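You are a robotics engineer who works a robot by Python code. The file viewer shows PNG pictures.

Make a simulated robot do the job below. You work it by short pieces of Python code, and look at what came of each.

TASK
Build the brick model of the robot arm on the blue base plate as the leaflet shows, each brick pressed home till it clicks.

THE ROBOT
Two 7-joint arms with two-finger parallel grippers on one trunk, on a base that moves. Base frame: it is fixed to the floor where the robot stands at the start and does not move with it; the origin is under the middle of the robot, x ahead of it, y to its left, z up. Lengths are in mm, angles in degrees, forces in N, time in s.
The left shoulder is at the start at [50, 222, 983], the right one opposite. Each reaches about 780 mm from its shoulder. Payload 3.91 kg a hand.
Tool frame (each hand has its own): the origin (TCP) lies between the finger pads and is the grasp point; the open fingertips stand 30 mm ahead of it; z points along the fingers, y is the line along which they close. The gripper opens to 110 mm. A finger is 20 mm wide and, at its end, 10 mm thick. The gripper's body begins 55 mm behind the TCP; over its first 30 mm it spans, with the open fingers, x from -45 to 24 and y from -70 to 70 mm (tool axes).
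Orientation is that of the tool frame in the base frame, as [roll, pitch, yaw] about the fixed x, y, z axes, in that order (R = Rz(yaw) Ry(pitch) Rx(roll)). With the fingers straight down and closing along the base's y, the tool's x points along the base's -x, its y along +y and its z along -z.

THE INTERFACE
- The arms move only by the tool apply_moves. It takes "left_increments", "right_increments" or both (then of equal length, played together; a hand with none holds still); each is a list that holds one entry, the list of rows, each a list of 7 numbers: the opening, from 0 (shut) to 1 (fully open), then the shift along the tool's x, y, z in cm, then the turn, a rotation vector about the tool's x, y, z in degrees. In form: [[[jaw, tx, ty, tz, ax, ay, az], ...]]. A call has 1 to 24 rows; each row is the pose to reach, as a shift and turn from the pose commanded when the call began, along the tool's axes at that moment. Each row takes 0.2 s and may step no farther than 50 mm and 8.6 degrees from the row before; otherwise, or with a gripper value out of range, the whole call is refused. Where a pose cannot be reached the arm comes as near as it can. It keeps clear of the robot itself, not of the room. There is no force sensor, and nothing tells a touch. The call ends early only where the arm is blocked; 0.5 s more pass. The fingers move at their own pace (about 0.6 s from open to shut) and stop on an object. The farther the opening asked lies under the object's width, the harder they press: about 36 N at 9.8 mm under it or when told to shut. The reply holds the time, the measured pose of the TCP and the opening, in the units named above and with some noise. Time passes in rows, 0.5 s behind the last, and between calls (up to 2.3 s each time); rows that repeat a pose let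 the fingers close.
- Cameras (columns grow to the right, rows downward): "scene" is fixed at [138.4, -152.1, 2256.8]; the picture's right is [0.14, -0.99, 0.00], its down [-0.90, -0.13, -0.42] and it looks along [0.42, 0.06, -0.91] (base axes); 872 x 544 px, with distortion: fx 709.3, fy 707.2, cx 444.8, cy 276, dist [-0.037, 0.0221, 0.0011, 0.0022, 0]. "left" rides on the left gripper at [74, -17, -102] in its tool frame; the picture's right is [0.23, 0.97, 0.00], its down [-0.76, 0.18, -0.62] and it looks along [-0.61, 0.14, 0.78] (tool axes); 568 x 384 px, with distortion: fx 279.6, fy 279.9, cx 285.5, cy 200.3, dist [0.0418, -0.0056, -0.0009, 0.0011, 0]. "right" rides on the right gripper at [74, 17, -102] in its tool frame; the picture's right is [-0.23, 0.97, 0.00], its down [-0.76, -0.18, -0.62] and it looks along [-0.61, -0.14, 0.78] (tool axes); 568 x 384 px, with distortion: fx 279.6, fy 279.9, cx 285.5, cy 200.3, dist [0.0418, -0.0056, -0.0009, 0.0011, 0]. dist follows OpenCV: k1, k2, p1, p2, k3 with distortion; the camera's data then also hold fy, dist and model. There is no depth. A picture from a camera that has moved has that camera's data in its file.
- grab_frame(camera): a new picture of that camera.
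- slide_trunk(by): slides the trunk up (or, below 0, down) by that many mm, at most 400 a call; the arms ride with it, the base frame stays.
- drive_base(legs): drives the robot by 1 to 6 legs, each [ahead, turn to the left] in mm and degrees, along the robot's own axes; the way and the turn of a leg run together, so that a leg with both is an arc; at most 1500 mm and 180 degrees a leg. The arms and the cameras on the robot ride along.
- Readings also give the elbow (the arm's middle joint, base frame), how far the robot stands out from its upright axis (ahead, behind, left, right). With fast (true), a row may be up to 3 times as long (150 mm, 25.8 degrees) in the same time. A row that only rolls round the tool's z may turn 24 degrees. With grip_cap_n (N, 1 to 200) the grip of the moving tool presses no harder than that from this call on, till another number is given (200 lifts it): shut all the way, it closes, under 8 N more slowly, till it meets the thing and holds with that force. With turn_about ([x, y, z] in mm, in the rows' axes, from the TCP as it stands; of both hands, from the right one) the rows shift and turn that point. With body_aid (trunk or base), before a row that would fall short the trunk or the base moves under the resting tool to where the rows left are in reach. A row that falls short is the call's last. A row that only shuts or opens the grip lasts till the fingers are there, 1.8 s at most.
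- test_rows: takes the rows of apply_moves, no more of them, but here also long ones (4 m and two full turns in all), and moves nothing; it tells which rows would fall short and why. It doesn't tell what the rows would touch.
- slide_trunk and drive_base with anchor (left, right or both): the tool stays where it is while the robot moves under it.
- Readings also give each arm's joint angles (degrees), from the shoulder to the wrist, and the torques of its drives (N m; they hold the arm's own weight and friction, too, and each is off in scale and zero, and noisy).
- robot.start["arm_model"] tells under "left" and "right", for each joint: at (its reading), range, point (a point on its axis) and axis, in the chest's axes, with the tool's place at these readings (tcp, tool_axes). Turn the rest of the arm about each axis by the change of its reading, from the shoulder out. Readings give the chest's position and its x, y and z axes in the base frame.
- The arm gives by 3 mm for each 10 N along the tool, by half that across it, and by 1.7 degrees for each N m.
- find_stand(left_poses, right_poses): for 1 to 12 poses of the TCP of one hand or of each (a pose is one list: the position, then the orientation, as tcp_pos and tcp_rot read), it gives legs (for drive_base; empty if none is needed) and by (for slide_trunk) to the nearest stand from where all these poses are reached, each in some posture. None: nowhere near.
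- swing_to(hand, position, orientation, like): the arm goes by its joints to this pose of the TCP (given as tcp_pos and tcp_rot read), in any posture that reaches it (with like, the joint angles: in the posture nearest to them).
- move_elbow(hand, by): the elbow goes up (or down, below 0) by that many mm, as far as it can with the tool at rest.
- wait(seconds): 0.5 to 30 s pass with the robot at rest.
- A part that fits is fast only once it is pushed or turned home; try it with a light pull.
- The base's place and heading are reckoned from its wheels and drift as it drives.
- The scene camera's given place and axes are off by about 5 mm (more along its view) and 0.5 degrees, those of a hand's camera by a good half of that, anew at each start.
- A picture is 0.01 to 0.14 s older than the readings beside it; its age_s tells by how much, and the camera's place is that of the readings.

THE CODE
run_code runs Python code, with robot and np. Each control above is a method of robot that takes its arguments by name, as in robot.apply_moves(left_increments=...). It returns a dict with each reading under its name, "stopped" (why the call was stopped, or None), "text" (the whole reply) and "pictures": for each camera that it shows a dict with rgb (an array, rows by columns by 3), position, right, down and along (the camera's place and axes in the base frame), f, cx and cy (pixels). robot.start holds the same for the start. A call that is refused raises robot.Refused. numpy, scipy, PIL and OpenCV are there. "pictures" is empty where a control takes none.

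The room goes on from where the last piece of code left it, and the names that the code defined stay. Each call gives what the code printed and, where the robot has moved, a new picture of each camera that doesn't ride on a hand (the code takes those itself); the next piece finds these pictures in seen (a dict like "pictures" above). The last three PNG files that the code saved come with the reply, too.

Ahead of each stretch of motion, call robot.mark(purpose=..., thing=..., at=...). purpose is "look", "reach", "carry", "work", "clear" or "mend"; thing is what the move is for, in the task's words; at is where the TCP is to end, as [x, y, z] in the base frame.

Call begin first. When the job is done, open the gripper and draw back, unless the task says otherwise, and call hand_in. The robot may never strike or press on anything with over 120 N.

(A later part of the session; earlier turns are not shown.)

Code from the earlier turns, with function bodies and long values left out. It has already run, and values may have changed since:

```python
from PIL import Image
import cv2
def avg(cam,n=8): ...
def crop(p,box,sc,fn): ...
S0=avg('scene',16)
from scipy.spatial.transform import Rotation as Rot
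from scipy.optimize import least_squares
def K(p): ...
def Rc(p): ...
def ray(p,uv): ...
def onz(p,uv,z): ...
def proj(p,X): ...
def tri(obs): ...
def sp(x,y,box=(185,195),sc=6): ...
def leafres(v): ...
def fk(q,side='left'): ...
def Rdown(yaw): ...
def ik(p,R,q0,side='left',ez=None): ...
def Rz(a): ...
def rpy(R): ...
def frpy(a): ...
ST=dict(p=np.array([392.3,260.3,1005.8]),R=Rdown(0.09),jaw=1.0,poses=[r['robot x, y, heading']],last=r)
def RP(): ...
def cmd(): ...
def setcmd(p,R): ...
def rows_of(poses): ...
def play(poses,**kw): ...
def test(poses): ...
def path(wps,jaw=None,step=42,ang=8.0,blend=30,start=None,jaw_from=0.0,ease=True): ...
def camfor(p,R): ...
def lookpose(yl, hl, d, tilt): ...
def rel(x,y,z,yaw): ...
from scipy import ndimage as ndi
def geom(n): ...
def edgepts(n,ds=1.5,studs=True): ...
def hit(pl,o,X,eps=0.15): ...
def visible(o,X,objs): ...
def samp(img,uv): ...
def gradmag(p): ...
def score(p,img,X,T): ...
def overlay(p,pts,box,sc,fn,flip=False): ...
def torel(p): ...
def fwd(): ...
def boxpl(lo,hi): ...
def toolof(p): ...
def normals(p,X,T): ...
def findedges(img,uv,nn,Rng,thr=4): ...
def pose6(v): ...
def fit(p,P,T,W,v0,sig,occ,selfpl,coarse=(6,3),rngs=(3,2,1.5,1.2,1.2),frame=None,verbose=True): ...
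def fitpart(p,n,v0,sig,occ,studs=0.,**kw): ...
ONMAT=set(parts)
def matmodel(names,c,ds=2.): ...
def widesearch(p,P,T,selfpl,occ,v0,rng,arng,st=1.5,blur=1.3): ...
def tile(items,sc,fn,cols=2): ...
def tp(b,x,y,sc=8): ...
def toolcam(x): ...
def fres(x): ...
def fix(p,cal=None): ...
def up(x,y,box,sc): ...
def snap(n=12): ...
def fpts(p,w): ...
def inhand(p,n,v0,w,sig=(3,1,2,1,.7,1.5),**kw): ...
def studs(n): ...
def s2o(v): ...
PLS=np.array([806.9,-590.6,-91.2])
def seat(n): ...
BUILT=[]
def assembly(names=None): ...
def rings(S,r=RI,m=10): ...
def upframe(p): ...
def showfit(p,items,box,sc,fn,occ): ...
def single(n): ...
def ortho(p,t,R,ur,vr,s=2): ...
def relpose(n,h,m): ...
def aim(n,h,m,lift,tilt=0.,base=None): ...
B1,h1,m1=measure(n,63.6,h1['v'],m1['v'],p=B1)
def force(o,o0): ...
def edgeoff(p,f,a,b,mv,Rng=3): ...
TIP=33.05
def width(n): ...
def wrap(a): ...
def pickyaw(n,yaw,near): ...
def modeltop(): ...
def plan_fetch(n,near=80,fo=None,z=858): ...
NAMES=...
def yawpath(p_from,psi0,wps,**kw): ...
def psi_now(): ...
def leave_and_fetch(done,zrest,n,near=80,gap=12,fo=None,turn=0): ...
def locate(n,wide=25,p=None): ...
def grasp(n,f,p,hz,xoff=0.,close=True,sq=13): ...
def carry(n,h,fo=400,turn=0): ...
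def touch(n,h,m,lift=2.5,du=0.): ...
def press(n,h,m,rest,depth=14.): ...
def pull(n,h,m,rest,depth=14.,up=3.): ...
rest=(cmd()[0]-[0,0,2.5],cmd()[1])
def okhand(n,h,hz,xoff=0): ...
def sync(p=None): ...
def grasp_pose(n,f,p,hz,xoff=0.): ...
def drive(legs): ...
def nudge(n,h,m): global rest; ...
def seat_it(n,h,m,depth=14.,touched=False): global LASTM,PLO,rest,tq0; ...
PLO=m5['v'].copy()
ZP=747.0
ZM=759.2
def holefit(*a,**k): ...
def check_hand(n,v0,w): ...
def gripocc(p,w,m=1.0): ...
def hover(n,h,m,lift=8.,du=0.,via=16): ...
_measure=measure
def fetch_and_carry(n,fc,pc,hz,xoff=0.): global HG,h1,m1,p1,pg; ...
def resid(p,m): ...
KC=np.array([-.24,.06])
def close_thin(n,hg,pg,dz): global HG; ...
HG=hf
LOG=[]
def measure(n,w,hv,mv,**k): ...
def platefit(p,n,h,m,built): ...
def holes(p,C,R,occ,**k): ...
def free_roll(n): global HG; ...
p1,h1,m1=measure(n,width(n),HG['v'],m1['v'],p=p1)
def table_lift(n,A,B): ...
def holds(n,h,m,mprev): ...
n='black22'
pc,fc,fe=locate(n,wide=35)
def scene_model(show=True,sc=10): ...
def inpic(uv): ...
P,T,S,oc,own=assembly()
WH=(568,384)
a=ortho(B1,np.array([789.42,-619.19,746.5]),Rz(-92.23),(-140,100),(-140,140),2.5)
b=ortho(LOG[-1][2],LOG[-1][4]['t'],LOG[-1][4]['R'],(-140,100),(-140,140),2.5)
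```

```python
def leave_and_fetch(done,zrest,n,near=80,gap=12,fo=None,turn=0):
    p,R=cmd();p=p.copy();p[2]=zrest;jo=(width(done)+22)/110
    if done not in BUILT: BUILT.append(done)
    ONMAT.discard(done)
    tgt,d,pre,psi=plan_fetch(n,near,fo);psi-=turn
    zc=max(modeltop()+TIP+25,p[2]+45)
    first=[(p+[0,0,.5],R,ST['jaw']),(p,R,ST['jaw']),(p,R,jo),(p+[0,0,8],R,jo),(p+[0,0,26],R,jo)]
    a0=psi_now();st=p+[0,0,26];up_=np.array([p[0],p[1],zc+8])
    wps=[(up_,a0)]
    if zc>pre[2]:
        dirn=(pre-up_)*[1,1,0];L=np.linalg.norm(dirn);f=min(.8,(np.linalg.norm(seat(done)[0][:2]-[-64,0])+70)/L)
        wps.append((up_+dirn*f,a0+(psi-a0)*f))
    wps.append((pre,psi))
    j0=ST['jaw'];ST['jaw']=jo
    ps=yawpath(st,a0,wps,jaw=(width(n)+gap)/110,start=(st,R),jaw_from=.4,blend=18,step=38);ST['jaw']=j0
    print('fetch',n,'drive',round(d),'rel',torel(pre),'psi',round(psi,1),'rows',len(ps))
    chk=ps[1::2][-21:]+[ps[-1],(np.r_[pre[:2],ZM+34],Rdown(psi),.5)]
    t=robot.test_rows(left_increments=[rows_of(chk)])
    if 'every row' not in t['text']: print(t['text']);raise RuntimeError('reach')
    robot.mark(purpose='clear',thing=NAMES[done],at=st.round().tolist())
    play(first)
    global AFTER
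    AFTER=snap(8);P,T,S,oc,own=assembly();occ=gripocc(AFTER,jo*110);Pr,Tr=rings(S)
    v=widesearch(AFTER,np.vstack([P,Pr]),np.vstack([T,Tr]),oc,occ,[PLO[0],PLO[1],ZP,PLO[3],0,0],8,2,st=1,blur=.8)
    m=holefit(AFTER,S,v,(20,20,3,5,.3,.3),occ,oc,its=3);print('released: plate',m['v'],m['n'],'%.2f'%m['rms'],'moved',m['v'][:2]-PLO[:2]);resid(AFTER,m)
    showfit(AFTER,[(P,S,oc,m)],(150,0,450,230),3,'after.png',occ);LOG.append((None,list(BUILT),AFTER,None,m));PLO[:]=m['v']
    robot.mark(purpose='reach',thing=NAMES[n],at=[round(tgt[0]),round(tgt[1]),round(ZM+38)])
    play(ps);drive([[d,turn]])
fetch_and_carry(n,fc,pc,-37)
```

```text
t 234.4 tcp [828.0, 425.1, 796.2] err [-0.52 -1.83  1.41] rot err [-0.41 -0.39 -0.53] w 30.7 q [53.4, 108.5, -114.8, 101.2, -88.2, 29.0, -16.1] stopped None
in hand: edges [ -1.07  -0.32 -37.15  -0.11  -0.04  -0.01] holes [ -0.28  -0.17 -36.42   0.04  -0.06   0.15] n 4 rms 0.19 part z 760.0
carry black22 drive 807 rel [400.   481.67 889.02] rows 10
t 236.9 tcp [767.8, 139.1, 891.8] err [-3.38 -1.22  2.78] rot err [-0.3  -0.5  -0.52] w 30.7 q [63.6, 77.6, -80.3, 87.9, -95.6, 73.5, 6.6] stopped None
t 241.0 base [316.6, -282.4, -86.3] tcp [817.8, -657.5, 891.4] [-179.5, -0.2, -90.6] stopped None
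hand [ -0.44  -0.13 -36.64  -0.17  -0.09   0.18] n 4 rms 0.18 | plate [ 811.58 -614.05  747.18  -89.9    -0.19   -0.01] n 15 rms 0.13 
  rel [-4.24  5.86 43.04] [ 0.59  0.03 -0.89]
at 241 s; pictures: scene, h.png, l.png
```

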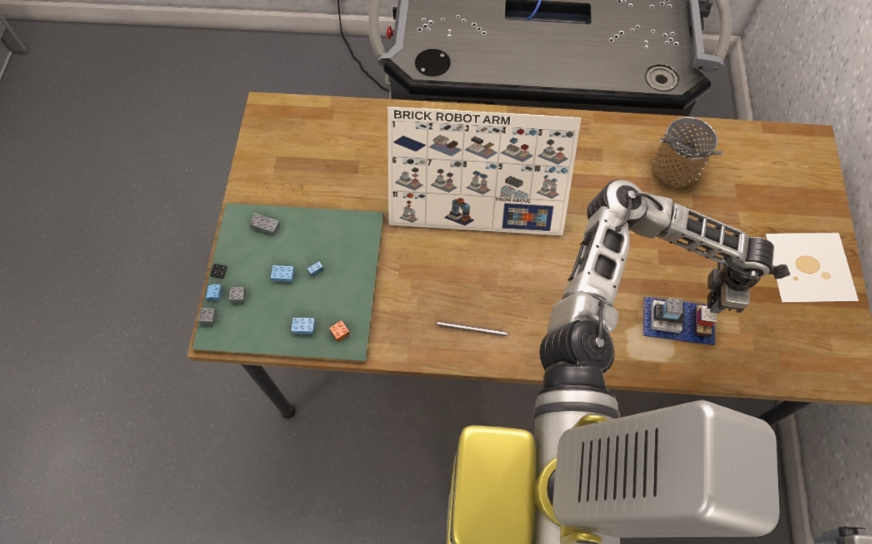

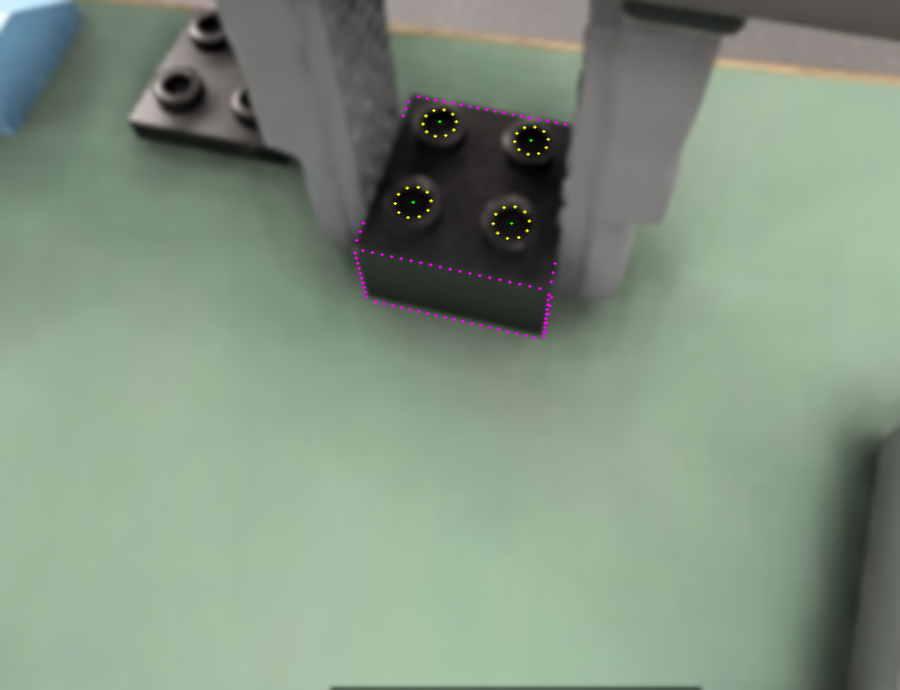

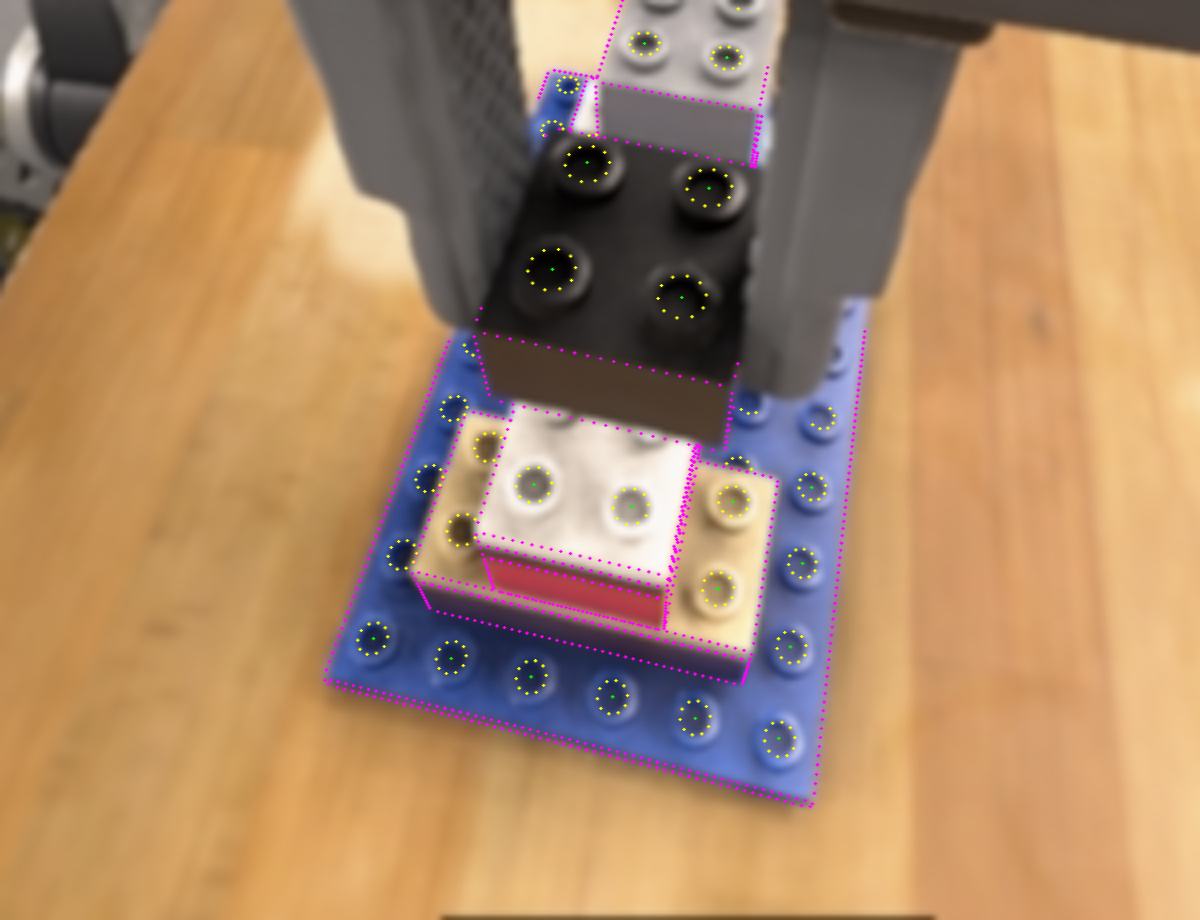

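```python
resid(p1,m1)
HG['v'][2]=-37.0
p2,h2,m2=hover(n,h1,m1)
ok=seat_it(n,h2,m2,depth=15)
```

```text
plate 9 [0.   0.01] [0.1  0.12]
   tanP 2 [ 0.04 -0.08] [0.06 0.  ]
   greyA 2 [-0.08  0.02] [0.02 0.03]
   whiteP 2 [-0.    0.06] [0.01 0.07]
t 242.0 tcp [812.7, -661.5, 855.8] err [ 0.75  0.25 -0.56] rot err [-0.3  -0.6  -1.01] w 30.7 q [60.2, 74.4, -81.7, 84.7, -96.7, 68.8, 7.8] stopped None
hand [ -0.77  -0.22 -37.16  -0.23  -0.1    0.2 ] n 4 rms 0.19 | plate [ 810.27 -613.1   747.03  -89.84   -0.06    0.03] n 12 rms 0.13 
  rel [-1.8   0.5   7.69] [ 0.36 -0.09 -0.09]
t 242.9 tcp [812.2, -663.9, 851.6] err [ 0.62 -0.57  0.43] rot err [-0.34 -0.68 -1.09] w 30.7 q [59.9, 73.7, -81.7, 83.7, -96.8, 68.3, 7.5] stopped None
hand [ -0.69  -0.21 -37.05  -0.2   -0.09   0.23] n 4 rms 0.19 | plate [ 813.14 -614.02  748.06  -89.91    0.01   -0.02] n 12 rms 0.12 
  rel [0.64 0.61 3.77] [ 0.44  0.06 -0.09]
t 243.4 tcp [811.0, -662.1, 852.5] err [0.03 0.5  1.33] rot err [-0.34 -0.78 -1.18] w 30.7 q [59.8, 73.8, -81.8, 84.1, -96.9, 68.3, 7.8] stopped None
hand [ -0.69  -0.22 -37.08  -0.19  -0.09   0.19] n 4 rms 0.15 | plate [ 812.33 -614.33  746.15  -90.      0.03    0.03] n 12 rms 0.12 
  rel [-0.02 -0.76  3.69] [ 0.34 -0.04 -0.04]
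t 244.3 tcp [810.5, -661.7, 850.2] err [-1.13 -2.75 16.53] rot err [-0.93 -0.99 -0.98] w 30.7 q [59.1, 73.6, -81.6, 83.7, -97.2, 67.3, 7.8] stopped None
hand [ -0.65  -0.23 -36.89  -0.18  -0.07   0.28] n 4 rms 0.18 | plate [ 812.14 -613.43  747.63  -89.87   -0.04   -0.01] n 12 rms 0.15 
  rel [-0.14 -0.78  2.75] [ 0.69 -0.58  0.1 ]
  force [  4.31   2.09 -35.05] wrist [-0.08 -0.42]
NOT HOME
at 244 s; pictures: scene, l.png, pressed.png
```

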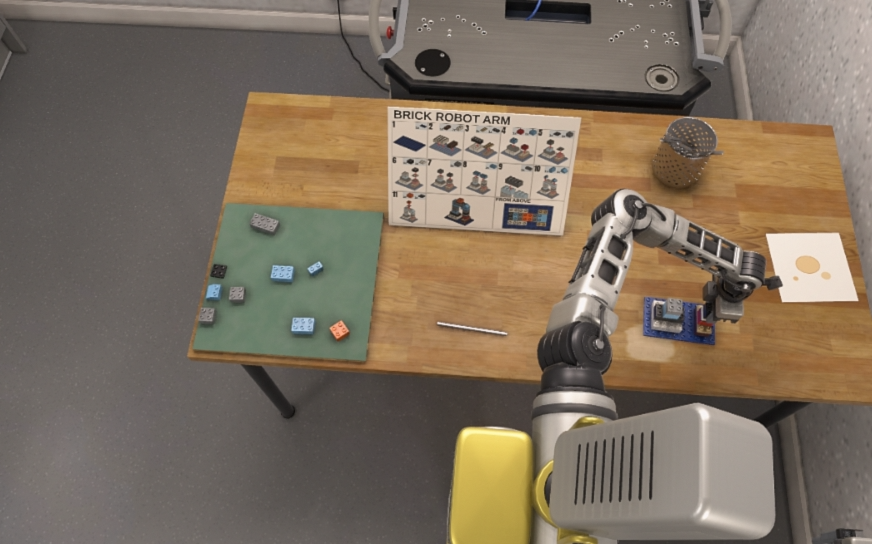

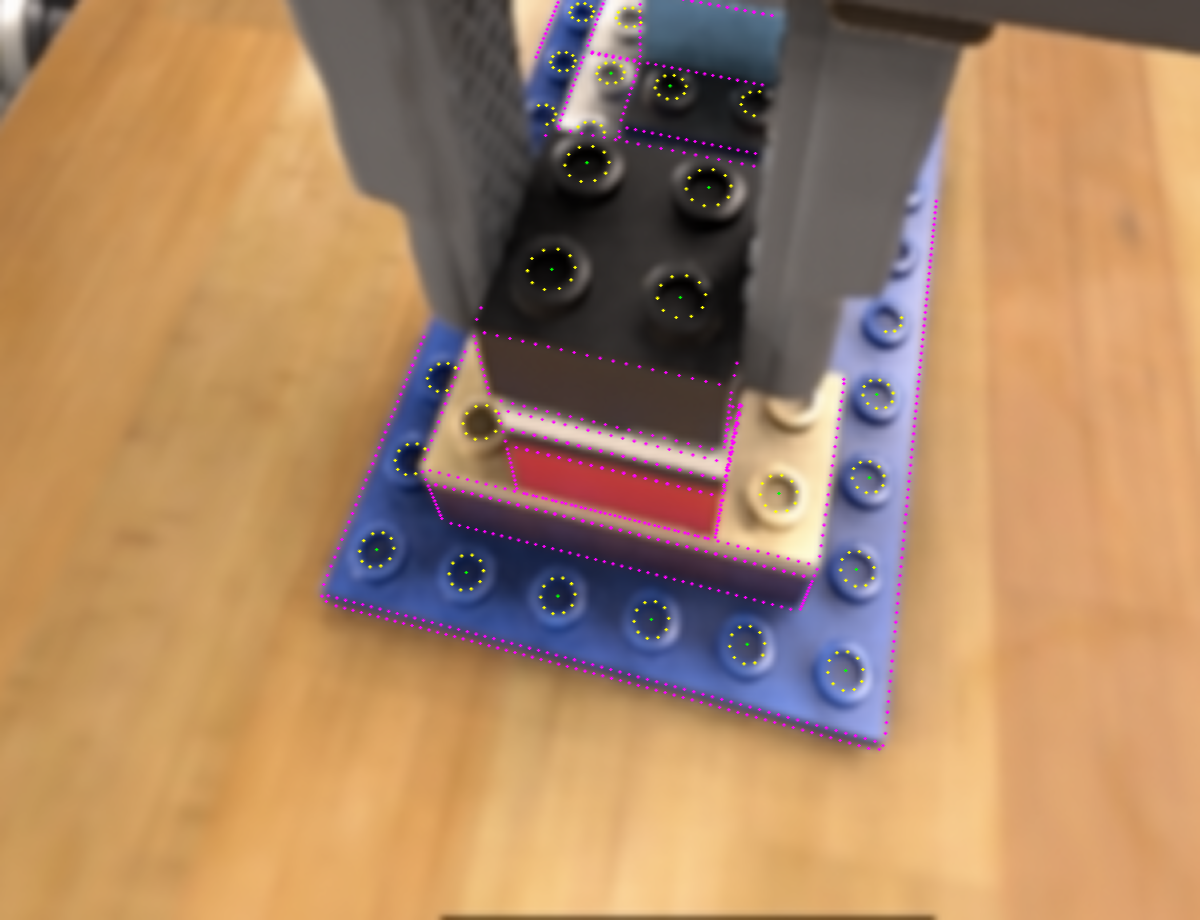

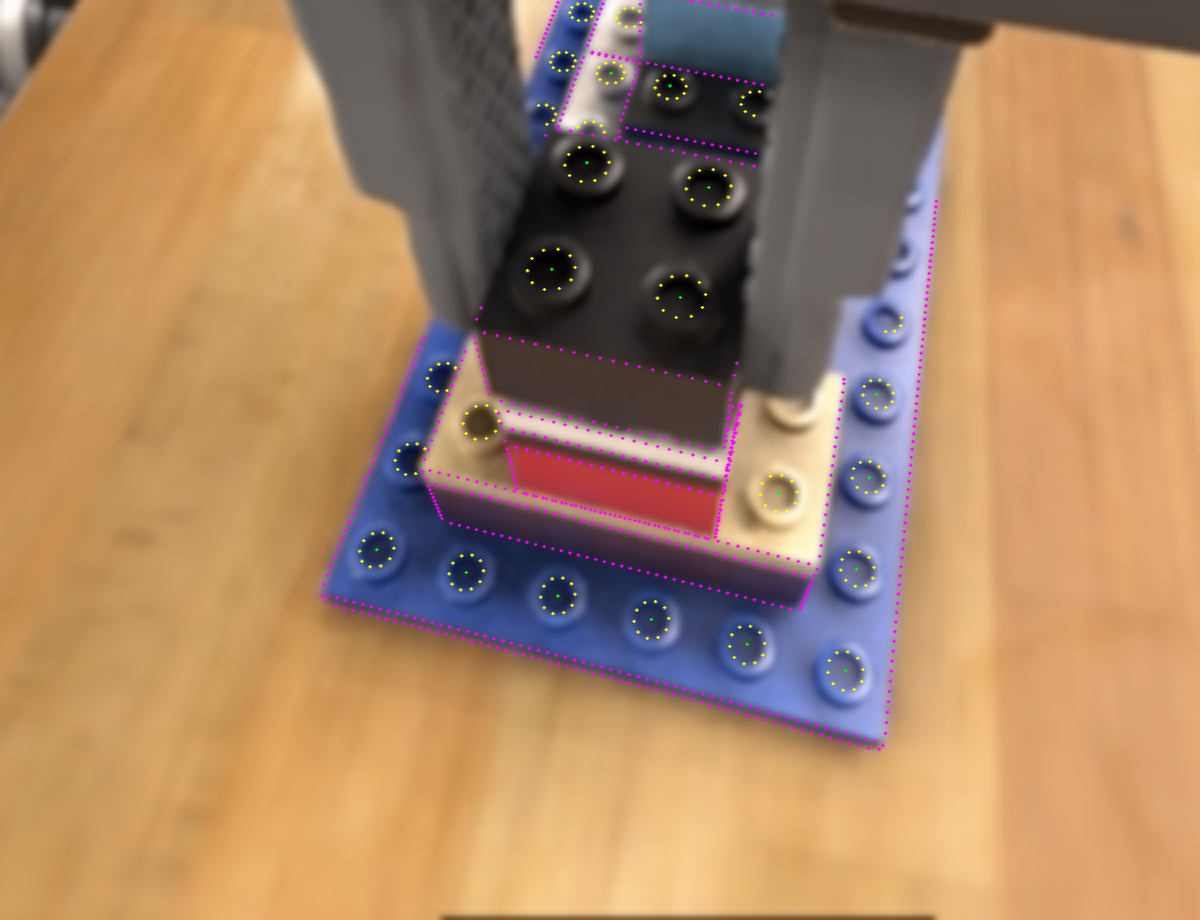

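```python
def recentre(n,h,m,pressed=False):
    global rest
    d,rv=relpose(n,h,m);p,R=rest;p=p+[0,0,2.5];e=Rz(m['v'][3])@np.r_[-d[:2],0];R=Rz(-rv[2])@R;j=ST['jaw']
    c=Rz(RP()[2])@np.r_[KC,-1.]
    play(([(p+c*8,R,j),(p,R,j)] if pressed else [])+[(p+e*.6,R,j),(p+e-[0,0,.5],R,j)]);rest=(p+e-[0,0,2.5],R)
    return measure(n,width(n),h['v'],m['v'])
robot.mark(purpose='mend',thing=NAMES[n],at=rest[0].round().tolist())
LASTM=recentre(n,LASTM[1],LASTM[2],pressed=True)
```

```text
t 245.2 tcp [812.9, -662.9, 851.6] err [ 1.15 -0.16  0.93] rot err [-0.14 -0.58 -0.98] w 30.7 q [59.4, 73.7, -81.3, 83.9, -96.9, 68.4, 7.7] stopped None
hand [ -0.65  -0.24 -36.93  -0.09  -0.07   0.28] n 4 rms 0.15 | plate [ 812.25 -613.91  747.67  -89.91   -0.03   -0.05] n 12 rms 0.15 
  rel [ 0.02 -0.3   2.84] [0.37 0.1  0.05]
at 245 s; pictures: scene, l.png
```

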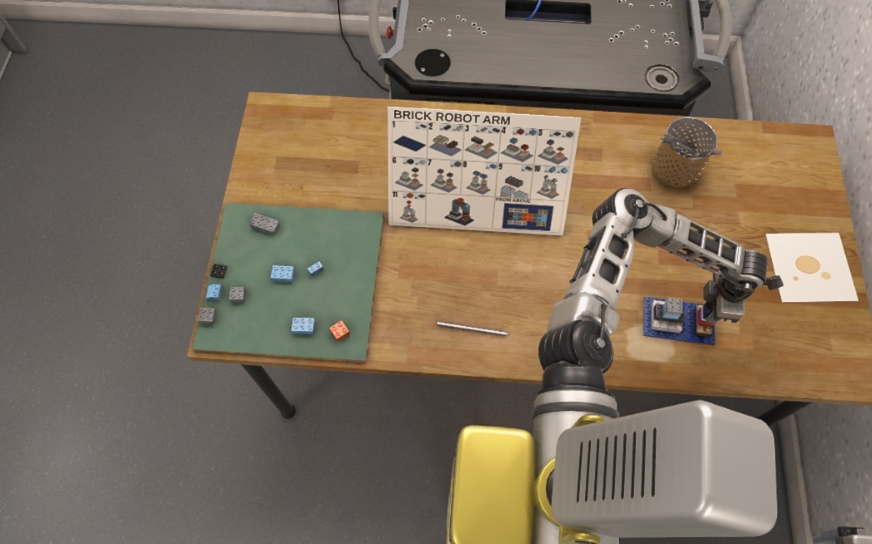

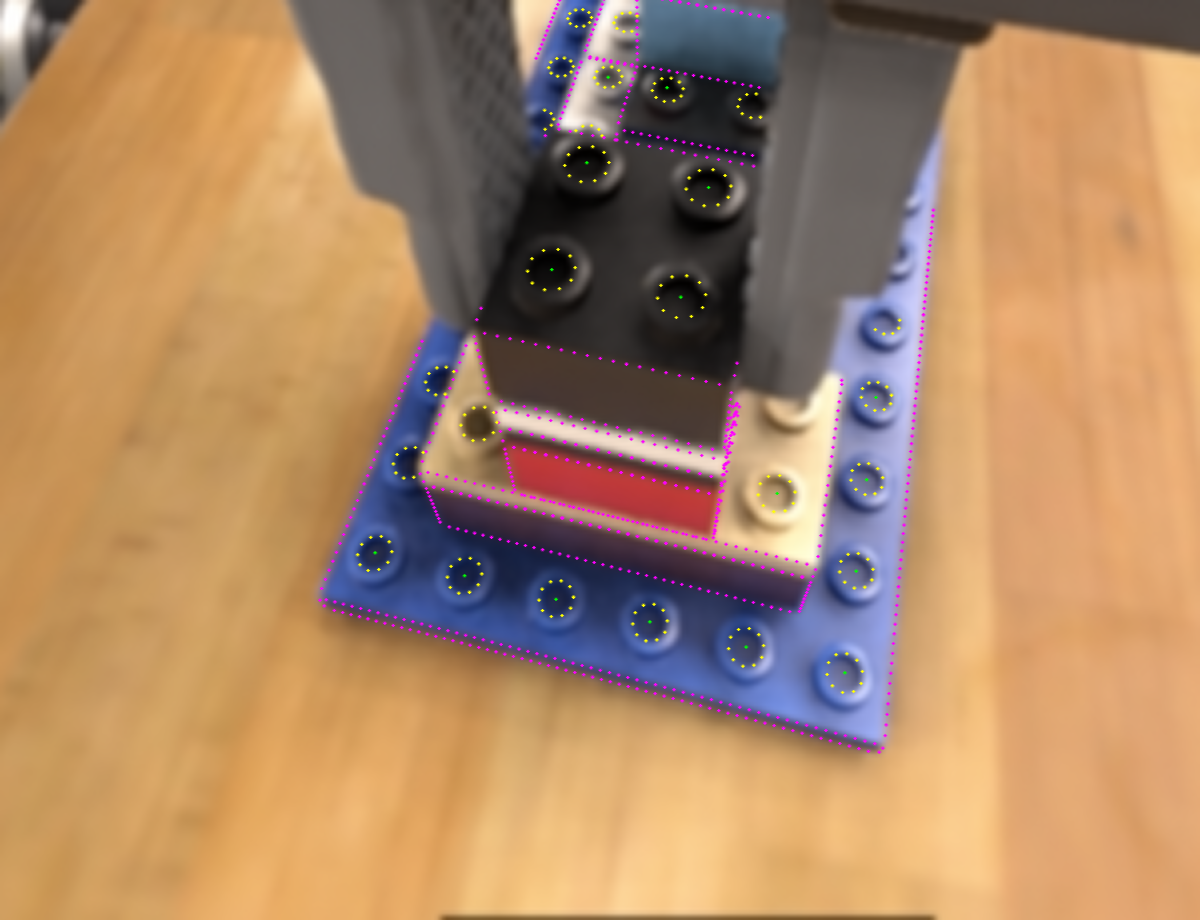

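```python
p_,R_=rest;e=Rz(LASTM[2]['v'][3])@np.array([-.45,.25,0]);rest=(p_+e,R_)
play([(rest[0]+[0,0,2],R_,ST['jaw'])])
LASTM=measure(n,width(n),LASTM[1]['v'],LASTM[2]['v'])
def finish(n,h,m,depth=15.):
    global PLO,LASTM
    p4,h4,m4=press(n,h,m,rest,depth);LASTM=(p4,h4,m4);d,rv=relpose(n,h4,m4)
    import shutil;shutil.copy('l.png','pressed.png')
    if d[2]>.8: print('NOT HOME');return False
    p5,h5,m5=pull(n,h4,m4,rest,depth);LASTM=(p5,h5,m5);PLO=m5['v'].copy()
    return holds(n,h5,m5,m4)
ok=finish(n,LASTM[1],LASTM[2])
```

```text
t 245.6 tcp [812.6, -663.1, 851.5] err [ 0.6  -0.81  0.83] rot err [-0.24 -0.58 -1.08] w 30.7 q [59.4, 73.7, -81.3, 83.8, -96.9, 68.3, 7.5] stopped None
hand [ -0.68  -0.24 -36.95  -0.09  -0.07   0.28] n 4 rms 0.16 | plate [ 811.61 -613.1   747.58  -89.85   -0.04   -0.02] n 12 rms 0.13 
  rel [0.16 0.53 2.89] [ 0.4   0.12 -0.01]
t 246.5 tcp [812.8, -662.7, 851.1] err [ 0.14 -4.06 17.43] rot err [-0.84 -0.39 -0.98] w 30.7 q [58.8, 73.6, -81.0, 83.0, -96.4, 67.4, 6.7] stopped None
hand [ -0.65  -0.26 -36.96  -0.14  -0.08   0.3 ] n 4 rms 0.23 | plate [ 810.81 -613.86  747.55  -89.87   -0.1    -0.03] n 12 rms 0.13 
  rel [0.09 0.6  2.63] [ 0.16 -0.45  0.01]
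  force [ -0.18   2.02 -30.87] wrist [-0.37 -0.09]
NOT HOME
at 247 s; pictures: scene, l.png, pressed.png
```

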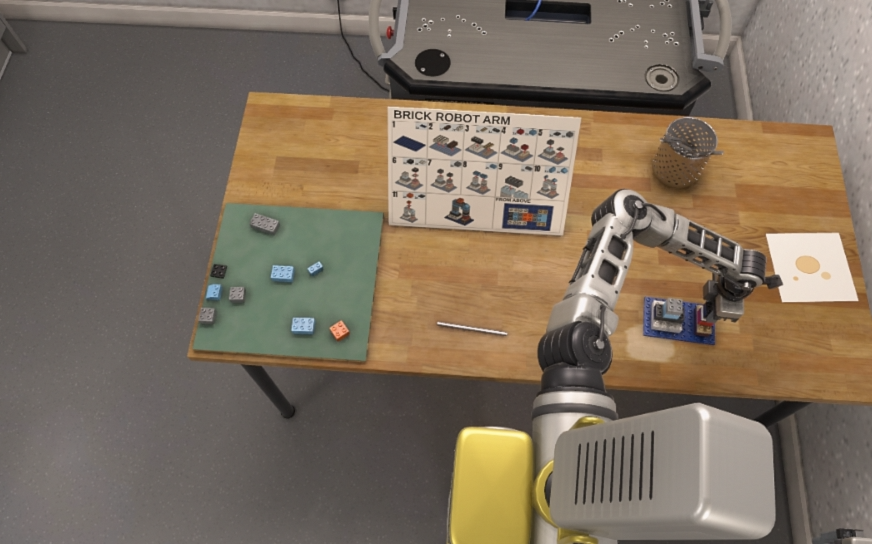

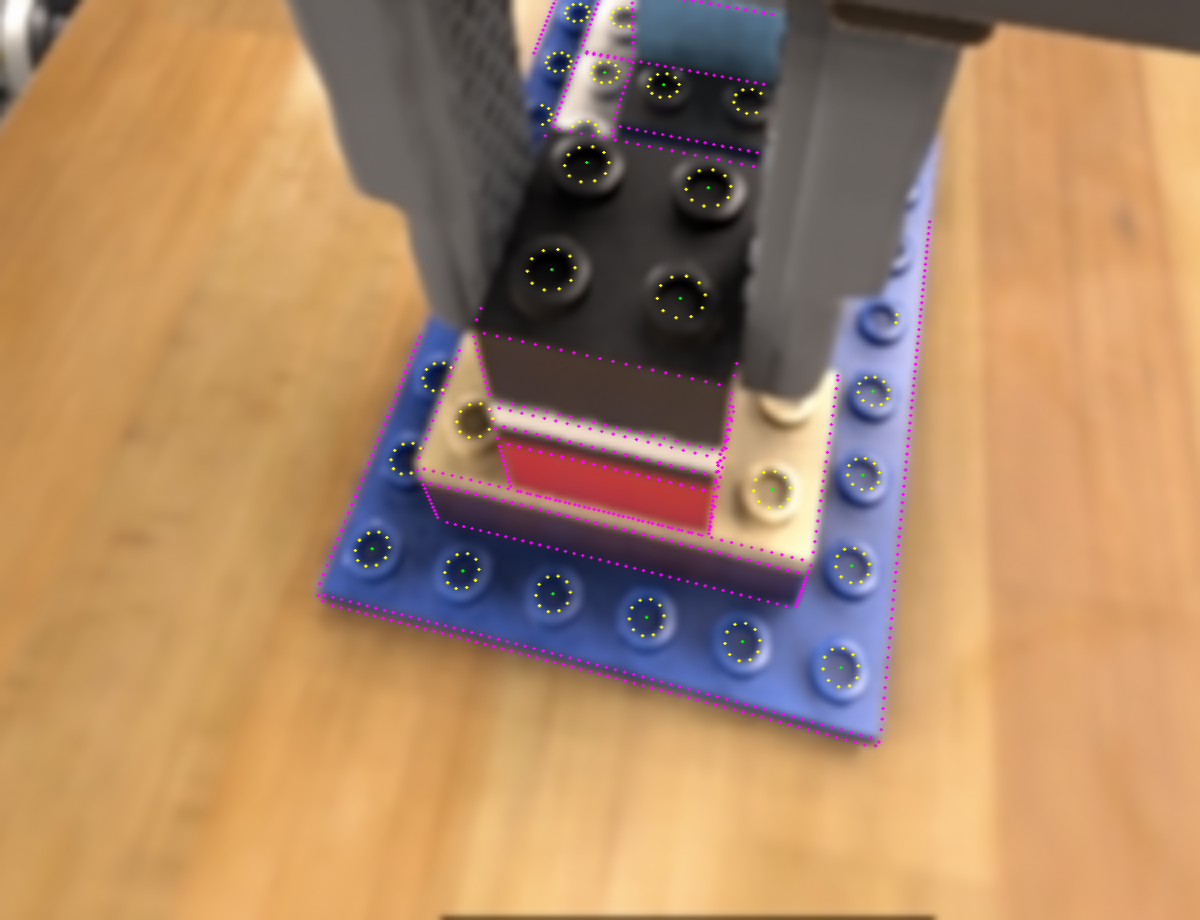

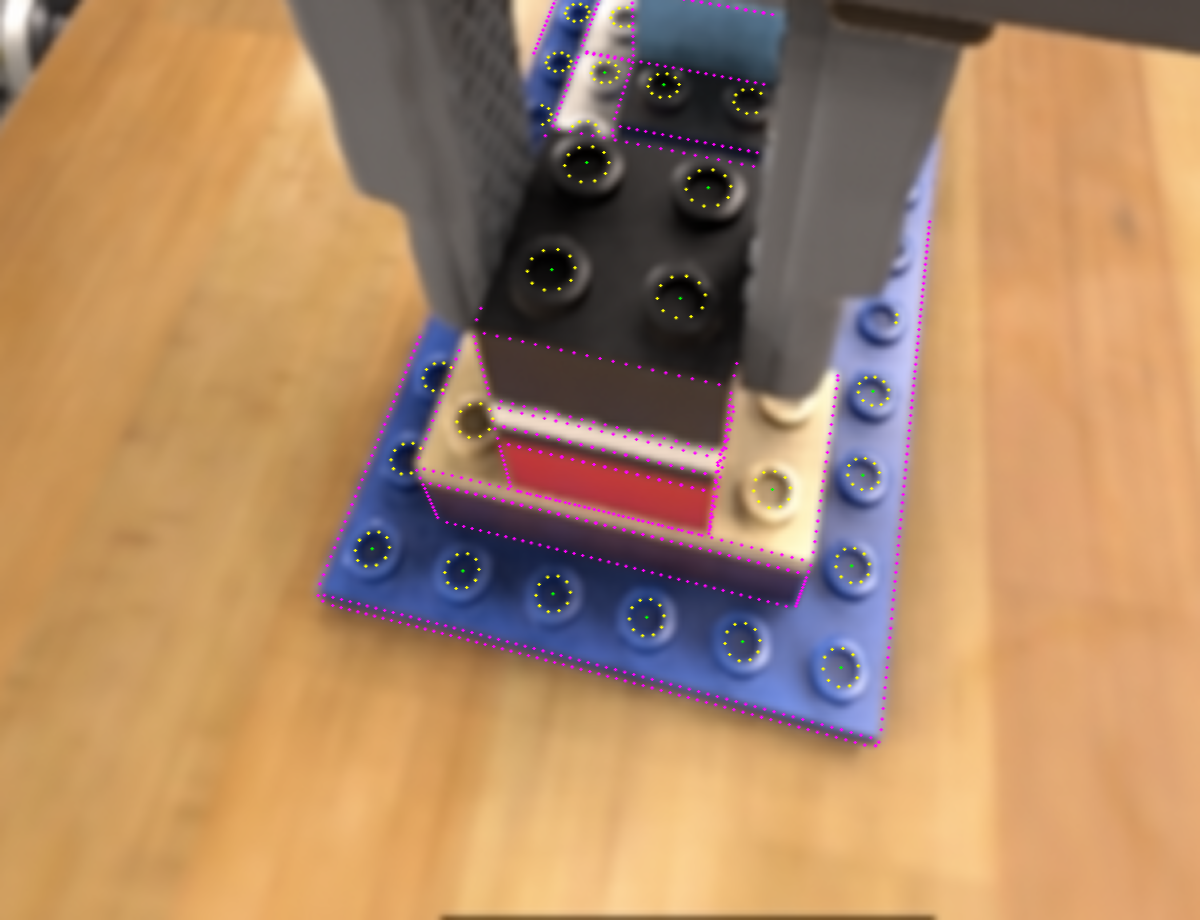

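```python
for (nn_,b_,p_,h_,m_) in LOG[-7:]:
    if nn_!=n: continue
    occ=gripocc(p_,31.6,.3)
    hf=holefit(p_,studs(n),h_['v'],[3,1,5,1,.3,.3],occ,frame=upframe(p_))
    ef=fitpart(p_,n,hf['v'],[3,1,5,1,.3,.3],occ,frame=upframe(p_),coarse=None)
    print(hf['v'],'%.2f'%hf['rms'],relpose(n,hf,m_)[0],'| edges',ef['v'][:3],relpose(n,ef,m_)[0])
g=dict(p_);g['rgb']=255*(np.clip(p_['rgb'],0,255)/255)**.55
crop(g['rgb'][::-1,::-1],(568-350,384-205,568-240,384-85),9,'l.png')
```

```text
[ -0.93  -0.33 -37.42  -0.34  -0.24   0.27] 0.18 [-1.96  0.38  7.43] | edges [ -1.09  -0.36 -37.09] [-2.12  0.35  7.75]
[ -0.83  -0.29 -37.23  -0.32  -0.22   0.33] 0.18 [0.51 0.54 3.58] | edges [ -0.56  -0.16 -36.39] [0.77 0.66 4.42]
[ -0.85  -0.31 -37.29  -0.28  -0.2    0.27] 0.14 [-0.18 -0.85  3.48] | edges [ -1.1   -0.38 -37.11] [-0.43 -0.92  3.67]
[ -0.66  -0.26 -36.82  -0.25  -0.15   0.4 ] 0.16 [-0.15 -0.81  2.82] | edges [ -1.02  -0.33 -36.72] [-0.51 -0.88  2.91]
[ -0.59  -0.23 -36.74  -0.16  -0.13   0.4 ] 0.13 [ 0.08 -0.29  3.03] | edges [ -0.98  -0.29 -36.65] [-0.31 -0.35  3.12]
[ -0.73  -0.27 -36.95  -0.13  -0.12   0.41] 0.15 [0.12 0.5  2.89] | edges [ -0.97  -0.3  -36.65] [-0.13  0.47  3.19]
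[ -0.72  -0.3  -36.98  -0.21  -0.16   0.46] 0.20 [0.02 0.56 2.61] | edges [ -0.73  -0.21 -36.47] [0.   0.64 3.12]
at 247 s; pictures: l.png
```

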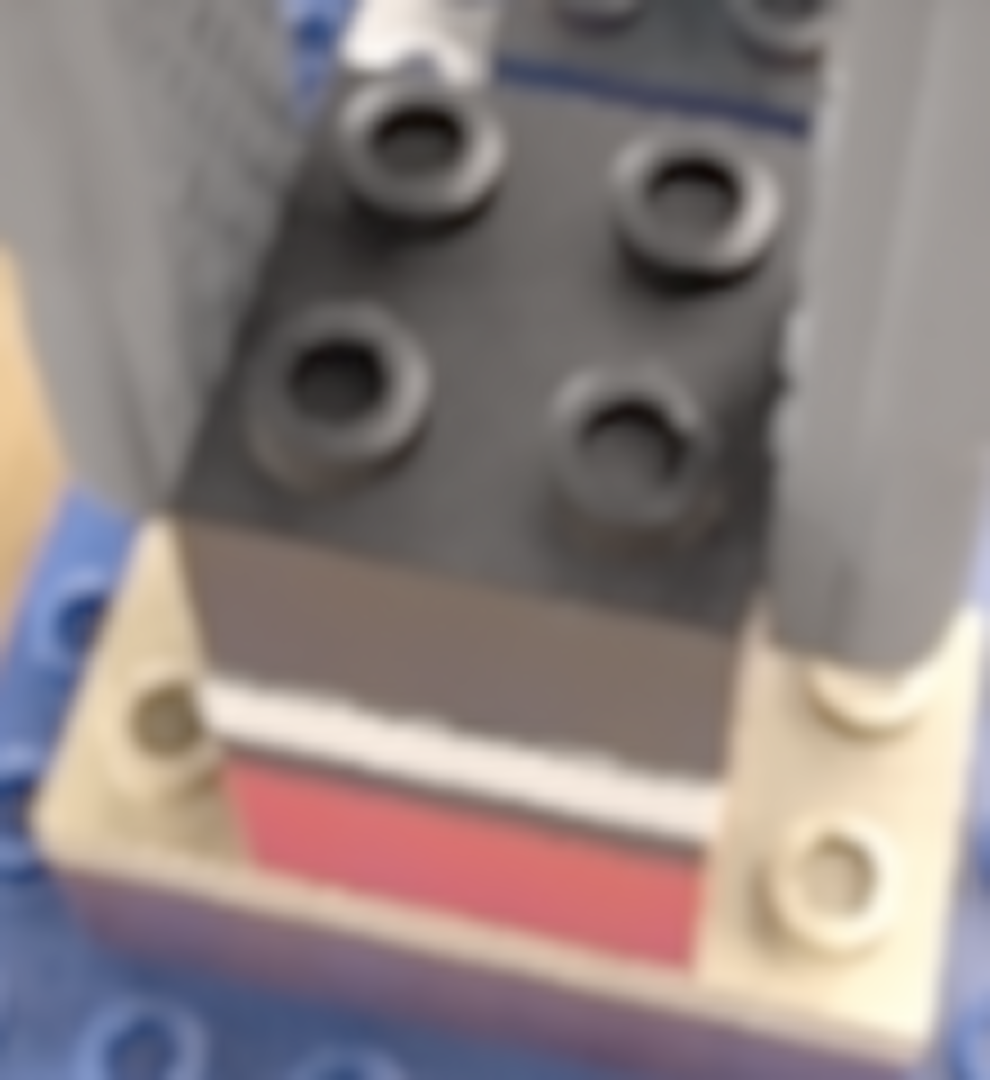

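```python
BIAS=np.array([-.6,0.])
def recentre(n,h,m,pressed=False):
    global rest
    d,rv=relpose(n,h,m);p,R=rest;p=p+[0,0,2.5];e=Rz(m['v'][3])@np.r_[BIAS-d[:2],0];R=Rz(-rv[2])@R;j=ST['jaw']
    c=Rz(RP()[2])@np.r_[KC,-1.]
    play(([(p+c*8,R,j),(p,R,j)] if pressed else [])+[(p+e*.6,R,j),(p+e-[0,0,.5],R,j)]);rest=(p+e-[0,0,2.5],R)
    return measure(n,width(n),h['v'],m['v'])
robot.mark(purpose='mend',thing=NAMES[n],at=rest[0].round().tolist())
LASTM=recentre(n,LASTM[1],LASTM[2],pressed=True)
```

```text
t 247.5 tcp [813.0, -661.2, 850.6] err [ 1.6   0.41 -0.07] rot err [-0.44 -0.69 -1.07] w 30.7 q [59.1, 73.9, -80.9, 84.1, -97.1, 68.4, 7.8] stopped None
hand [ -0.6   -0.26 -36.99  -0.15  -0.07   0.32] n 4 rms 0.24 | plate [ 811.59 -613.59  747.37  -89.82   -0.04   -0.07] n 11 rms 0.10 
  rel [-0.63 -0.43  3.12] [ 0.46  0.15 -0.03]
at 248 s; pictures: scene, l.png
```

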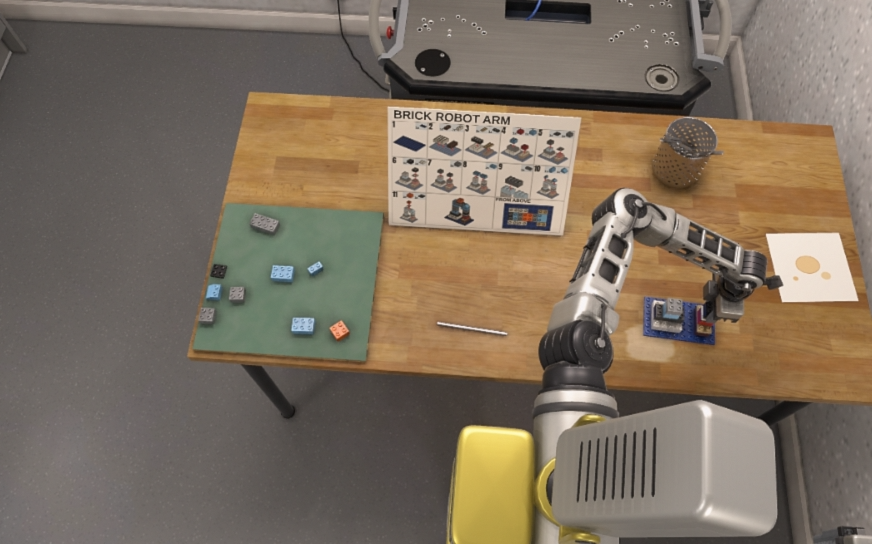

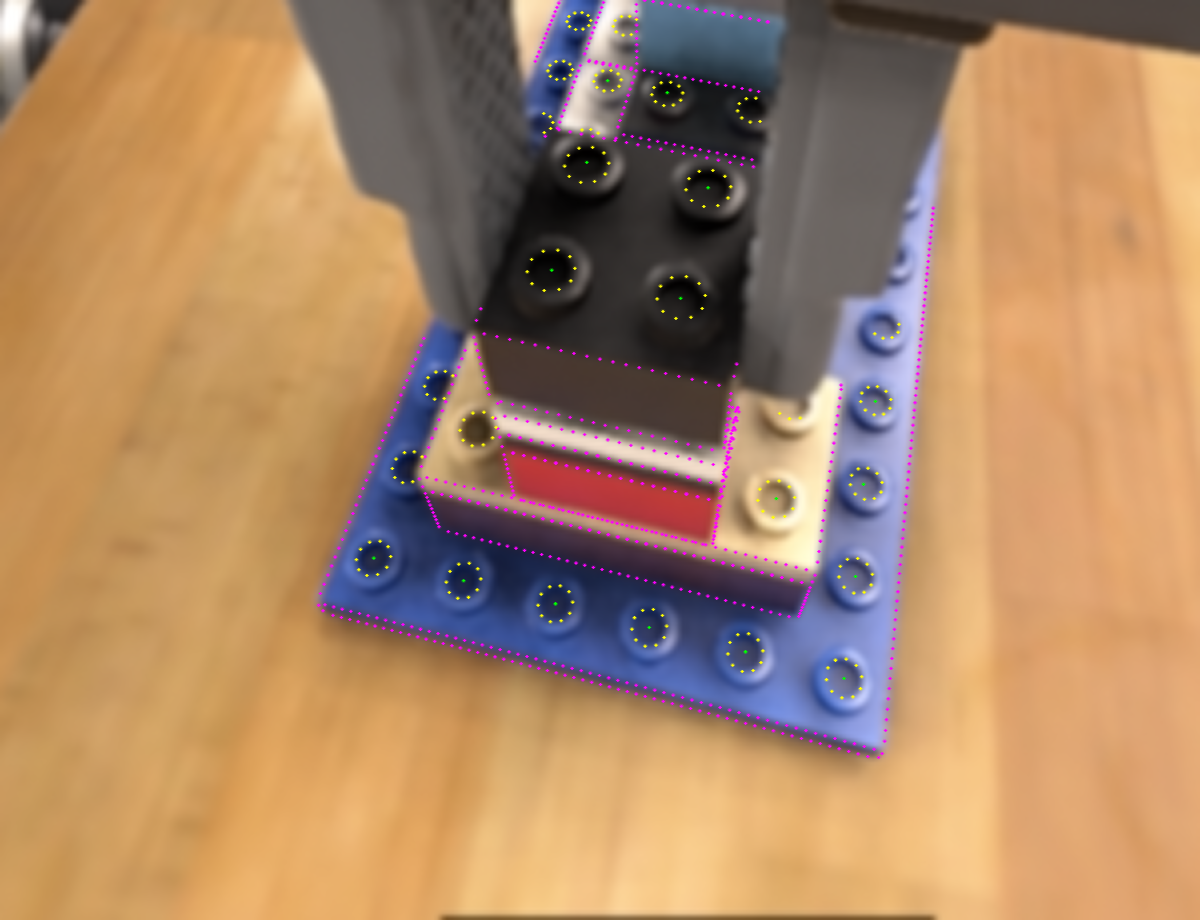

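```python
robot.mark(purpose='mend',thing=NAMES[n],at=(cmd()[0]+[0,0,7]).round().tolist())
p_,R_=cmd();j=ST['jaw']
play([(p_+[0,0,5],R_,j),(p_+[0,0,10],R_,j),(p_+[0,0,8],R_,j)])
LASTM=measure(n,width(n),LASTM[1]['v'],LASTM[2]['v'])
def touch(n,h,m,lift=2.5):
    pa,Ra=aim(n,h,m,6.5,tilt=.5);pb,_=aim(n,h,m,lift,tilt=.5);j=ST['jaw'];e=Rz(m['v'][3])@np.r_[BIAS,0]
    robot.mark(purpose='work',thing=NAMES[n],at=pb.round().tolist())
    play([(pa+e,Ra,j),((pa+pb)/2+e,Ra,j),(pb+e,Ra,j)])
    return measure(n,width(n),h['v'],m['v'])
LASTM=touch(n,LASTM[1],LASTM[2]);rest=(cmd()[0]-[0,0,2.5],cmd()[1])
```

```text
t 248.6 tcp [811.8, -661.4, 858.9] err [0.4  0.2  0.23] rot err [-0.44 -0.59 -1.07] w 30.7 q [59.7, 74.5, -80.4, 85.0, -96.9, 69.6, 7.9] stopped None
hand [ -0.61  -0.28 -36.98  -0.12  -0.07   0.29] n 4 rms 0.23 | plate [ 813.19 -612.86  746.07  -89.93    0.04   -0.05] n 12 rms 0.14 
  rel [-0.57 -0.4  11.72] [0.36 0.15 0.02]
t 249.3 tcp [810.9, -660.4, 851.3] err [-1.02  1.11  1.85] rot err [-0.37 -0.76 -1.15] w 30.7 q [58.8, 74.0, -80.7, 84.4, -97.1, 68.3, 7.8] stopped None
hand [ -0.58  -0.27 -36.94  -0.17  -0.07   0.32] n 4 rms 0.23 | plate [ 812.04 -613.35  746.12  -89.78   -0.06   -0.07] n 12 rms 0.11 
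  rel [-1.51 -0.74  3.11] [ 0.38  0.12 -0.11]
at 249 s; pictures: scene, l.png
```

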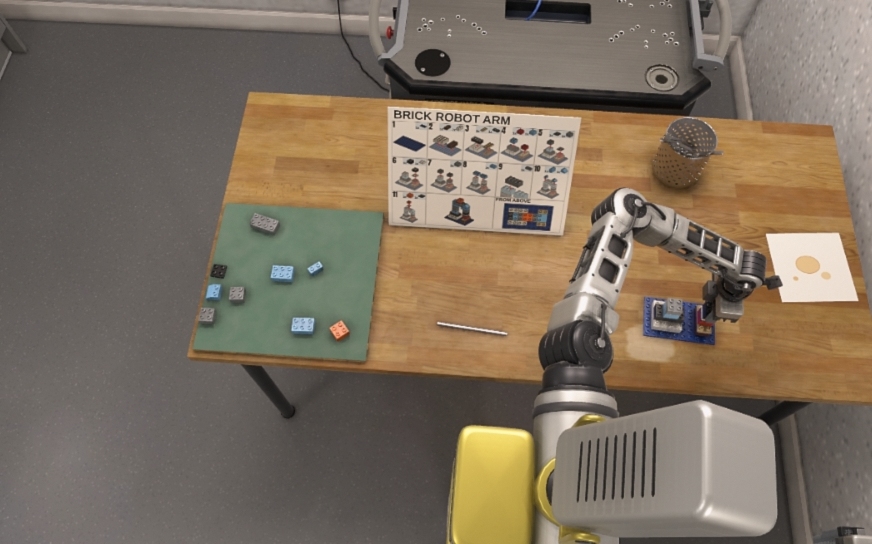

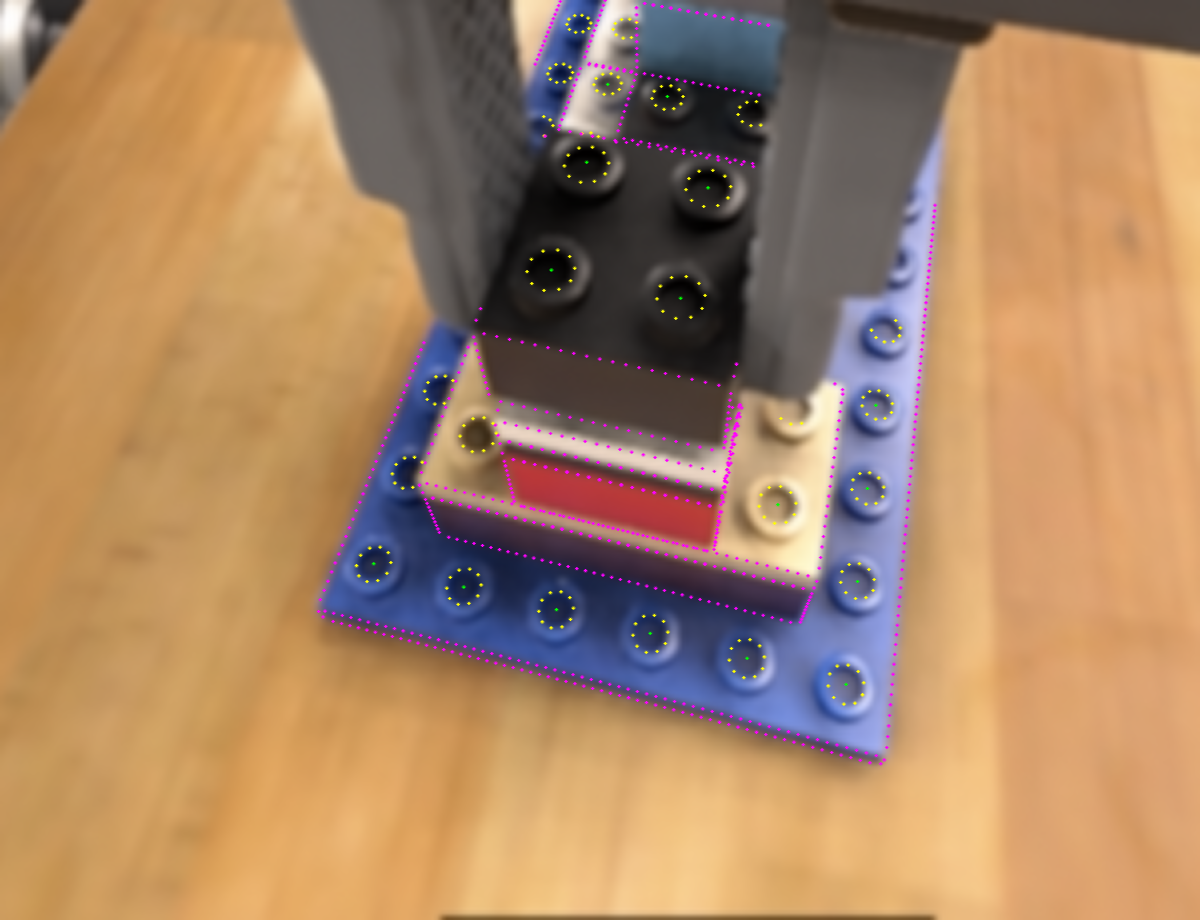

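```python
BIAS=np.array([-.75,0.])
def off(n,h,m):
    d,rv=relpose(n,h,m);return np.hypot(*(d[:2]-BIAS)),d,rv
def recentre(n,h,m,pressed=False,gain=.8):
    global rest
    d,rv=relpose(n,h,m);p,R=rest;p=p+[0,0,2.5];e=gain*Rz(m['v'][3])@np.r_[BIAS-d[:2],0];j=ST['jaw']
    if abs(rv[2])>.6: R=Rz(-rv[2])@R
    c=Rz(RP()[2])@np.r_[KC,-1.]
    play(([(p+c*8,R,j),(p,R,j)] if pressed else [])+[(p+e*.5-[0,0,.5],R,j),(p+e-[0,0,1],R,j)]);rest=(p+e-[0,0,2.5],R)
    return measure(n,width(n),h['v'],m['v'])
for i in range(3):
    if off(n,*LASTM[1:])[0]<.5: break
    LASTM=recentre(n,*LASTM[1:])
if off(n,*LASTM[1:])[0]<.5: ok=finish(n,*LASTM[1:])
```

```text
t 250.0 tcp [811.5, -660.6, 851.6] err [-1.02  1.51  3.15] rot err [-0.37 -0.76 -1.15] w 30.7 q [58.8, 73.9, -80.7, 83.9, -97.0, 68.3, 7.5] stopped None
hand [ -0.6   -0.27 -36.98  -0.17  -0.07   0.32] n 4 rms 0.24 | plate [ 812.21 -613.07  746.54  -89.85   -0.05    0.06] n 11 rms 0.11 
  rel [-1.36 -0.1   2.79] [ 0.33  0.02 -0.11]
t 250.9 tcp [814.3, -660.5, 849.7] err [1.7  2.1  1.25] rot err [-0.17 -0.46 -0.95] w 30.7 q [58.7, 73.7, -80.6, 83.3, -96.4, 68.1, 6.9] stopped None
hand [ -0.58  -0.25 -36.9   -0.08  -0.07   0.31] n 4 rms 0.22 | plate [ 813.07 -613.75  746.35  -89.81   -0.1    -0.04] n 12 rms 0.15 
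  rel [-0.55 -0.03  1.91] [-0.04  0.01  0.08]
t 251.7 tcp [814.0, -660.8, 845.6] err [ 0.74 -1.85 13.65] rot err [-1.07 -0.58 -0.75] w 30.7 q [57.8, 73.5, -80.5, 82.8, -96.6, 66.7, 6.8] stopped None
hand [ -0.58  -0.26 -36.89  -0.17  -0.08   0.31] n 4 rms 0.22 | plate [ 813.07 -613.82  748.11  -89.79   -0.02    0.03] n 12 rms 0.10 
  rel [-0.54 -0.06 -1.37] [ 0.09 -0.76  0.09]
  force [  0.49   1.02 -24.83] wrist [ 0.01 -0.09]
t 252.7 tcp [812.4, -661.5, 850.5] err [-0.2   1.1  -0.25] rot err [-0.38 -0.26 -0.95] w 30.7 q [58.4, 73.8, -80.1, 83.4, -96.5, 68.3, 7.0] stopped None
hand [ -0.54  -0.27 -36.86  -0.22  -0.08   0.33] n 4 rms 0.21 | plate [ 811.3  -613.54  752.09  -89.79   -0.34    0.11] n 12 rms 0.13 
  rel [-0.34 -0.14 -1.24] [ 0.2  -0.17 -0.07]
pull: gap -1.24 (pressed -1.37), model lifted 4.1 (fit 0.19) HOLDS
at 253 s; pictures: scene, pressed.png, l.png
```

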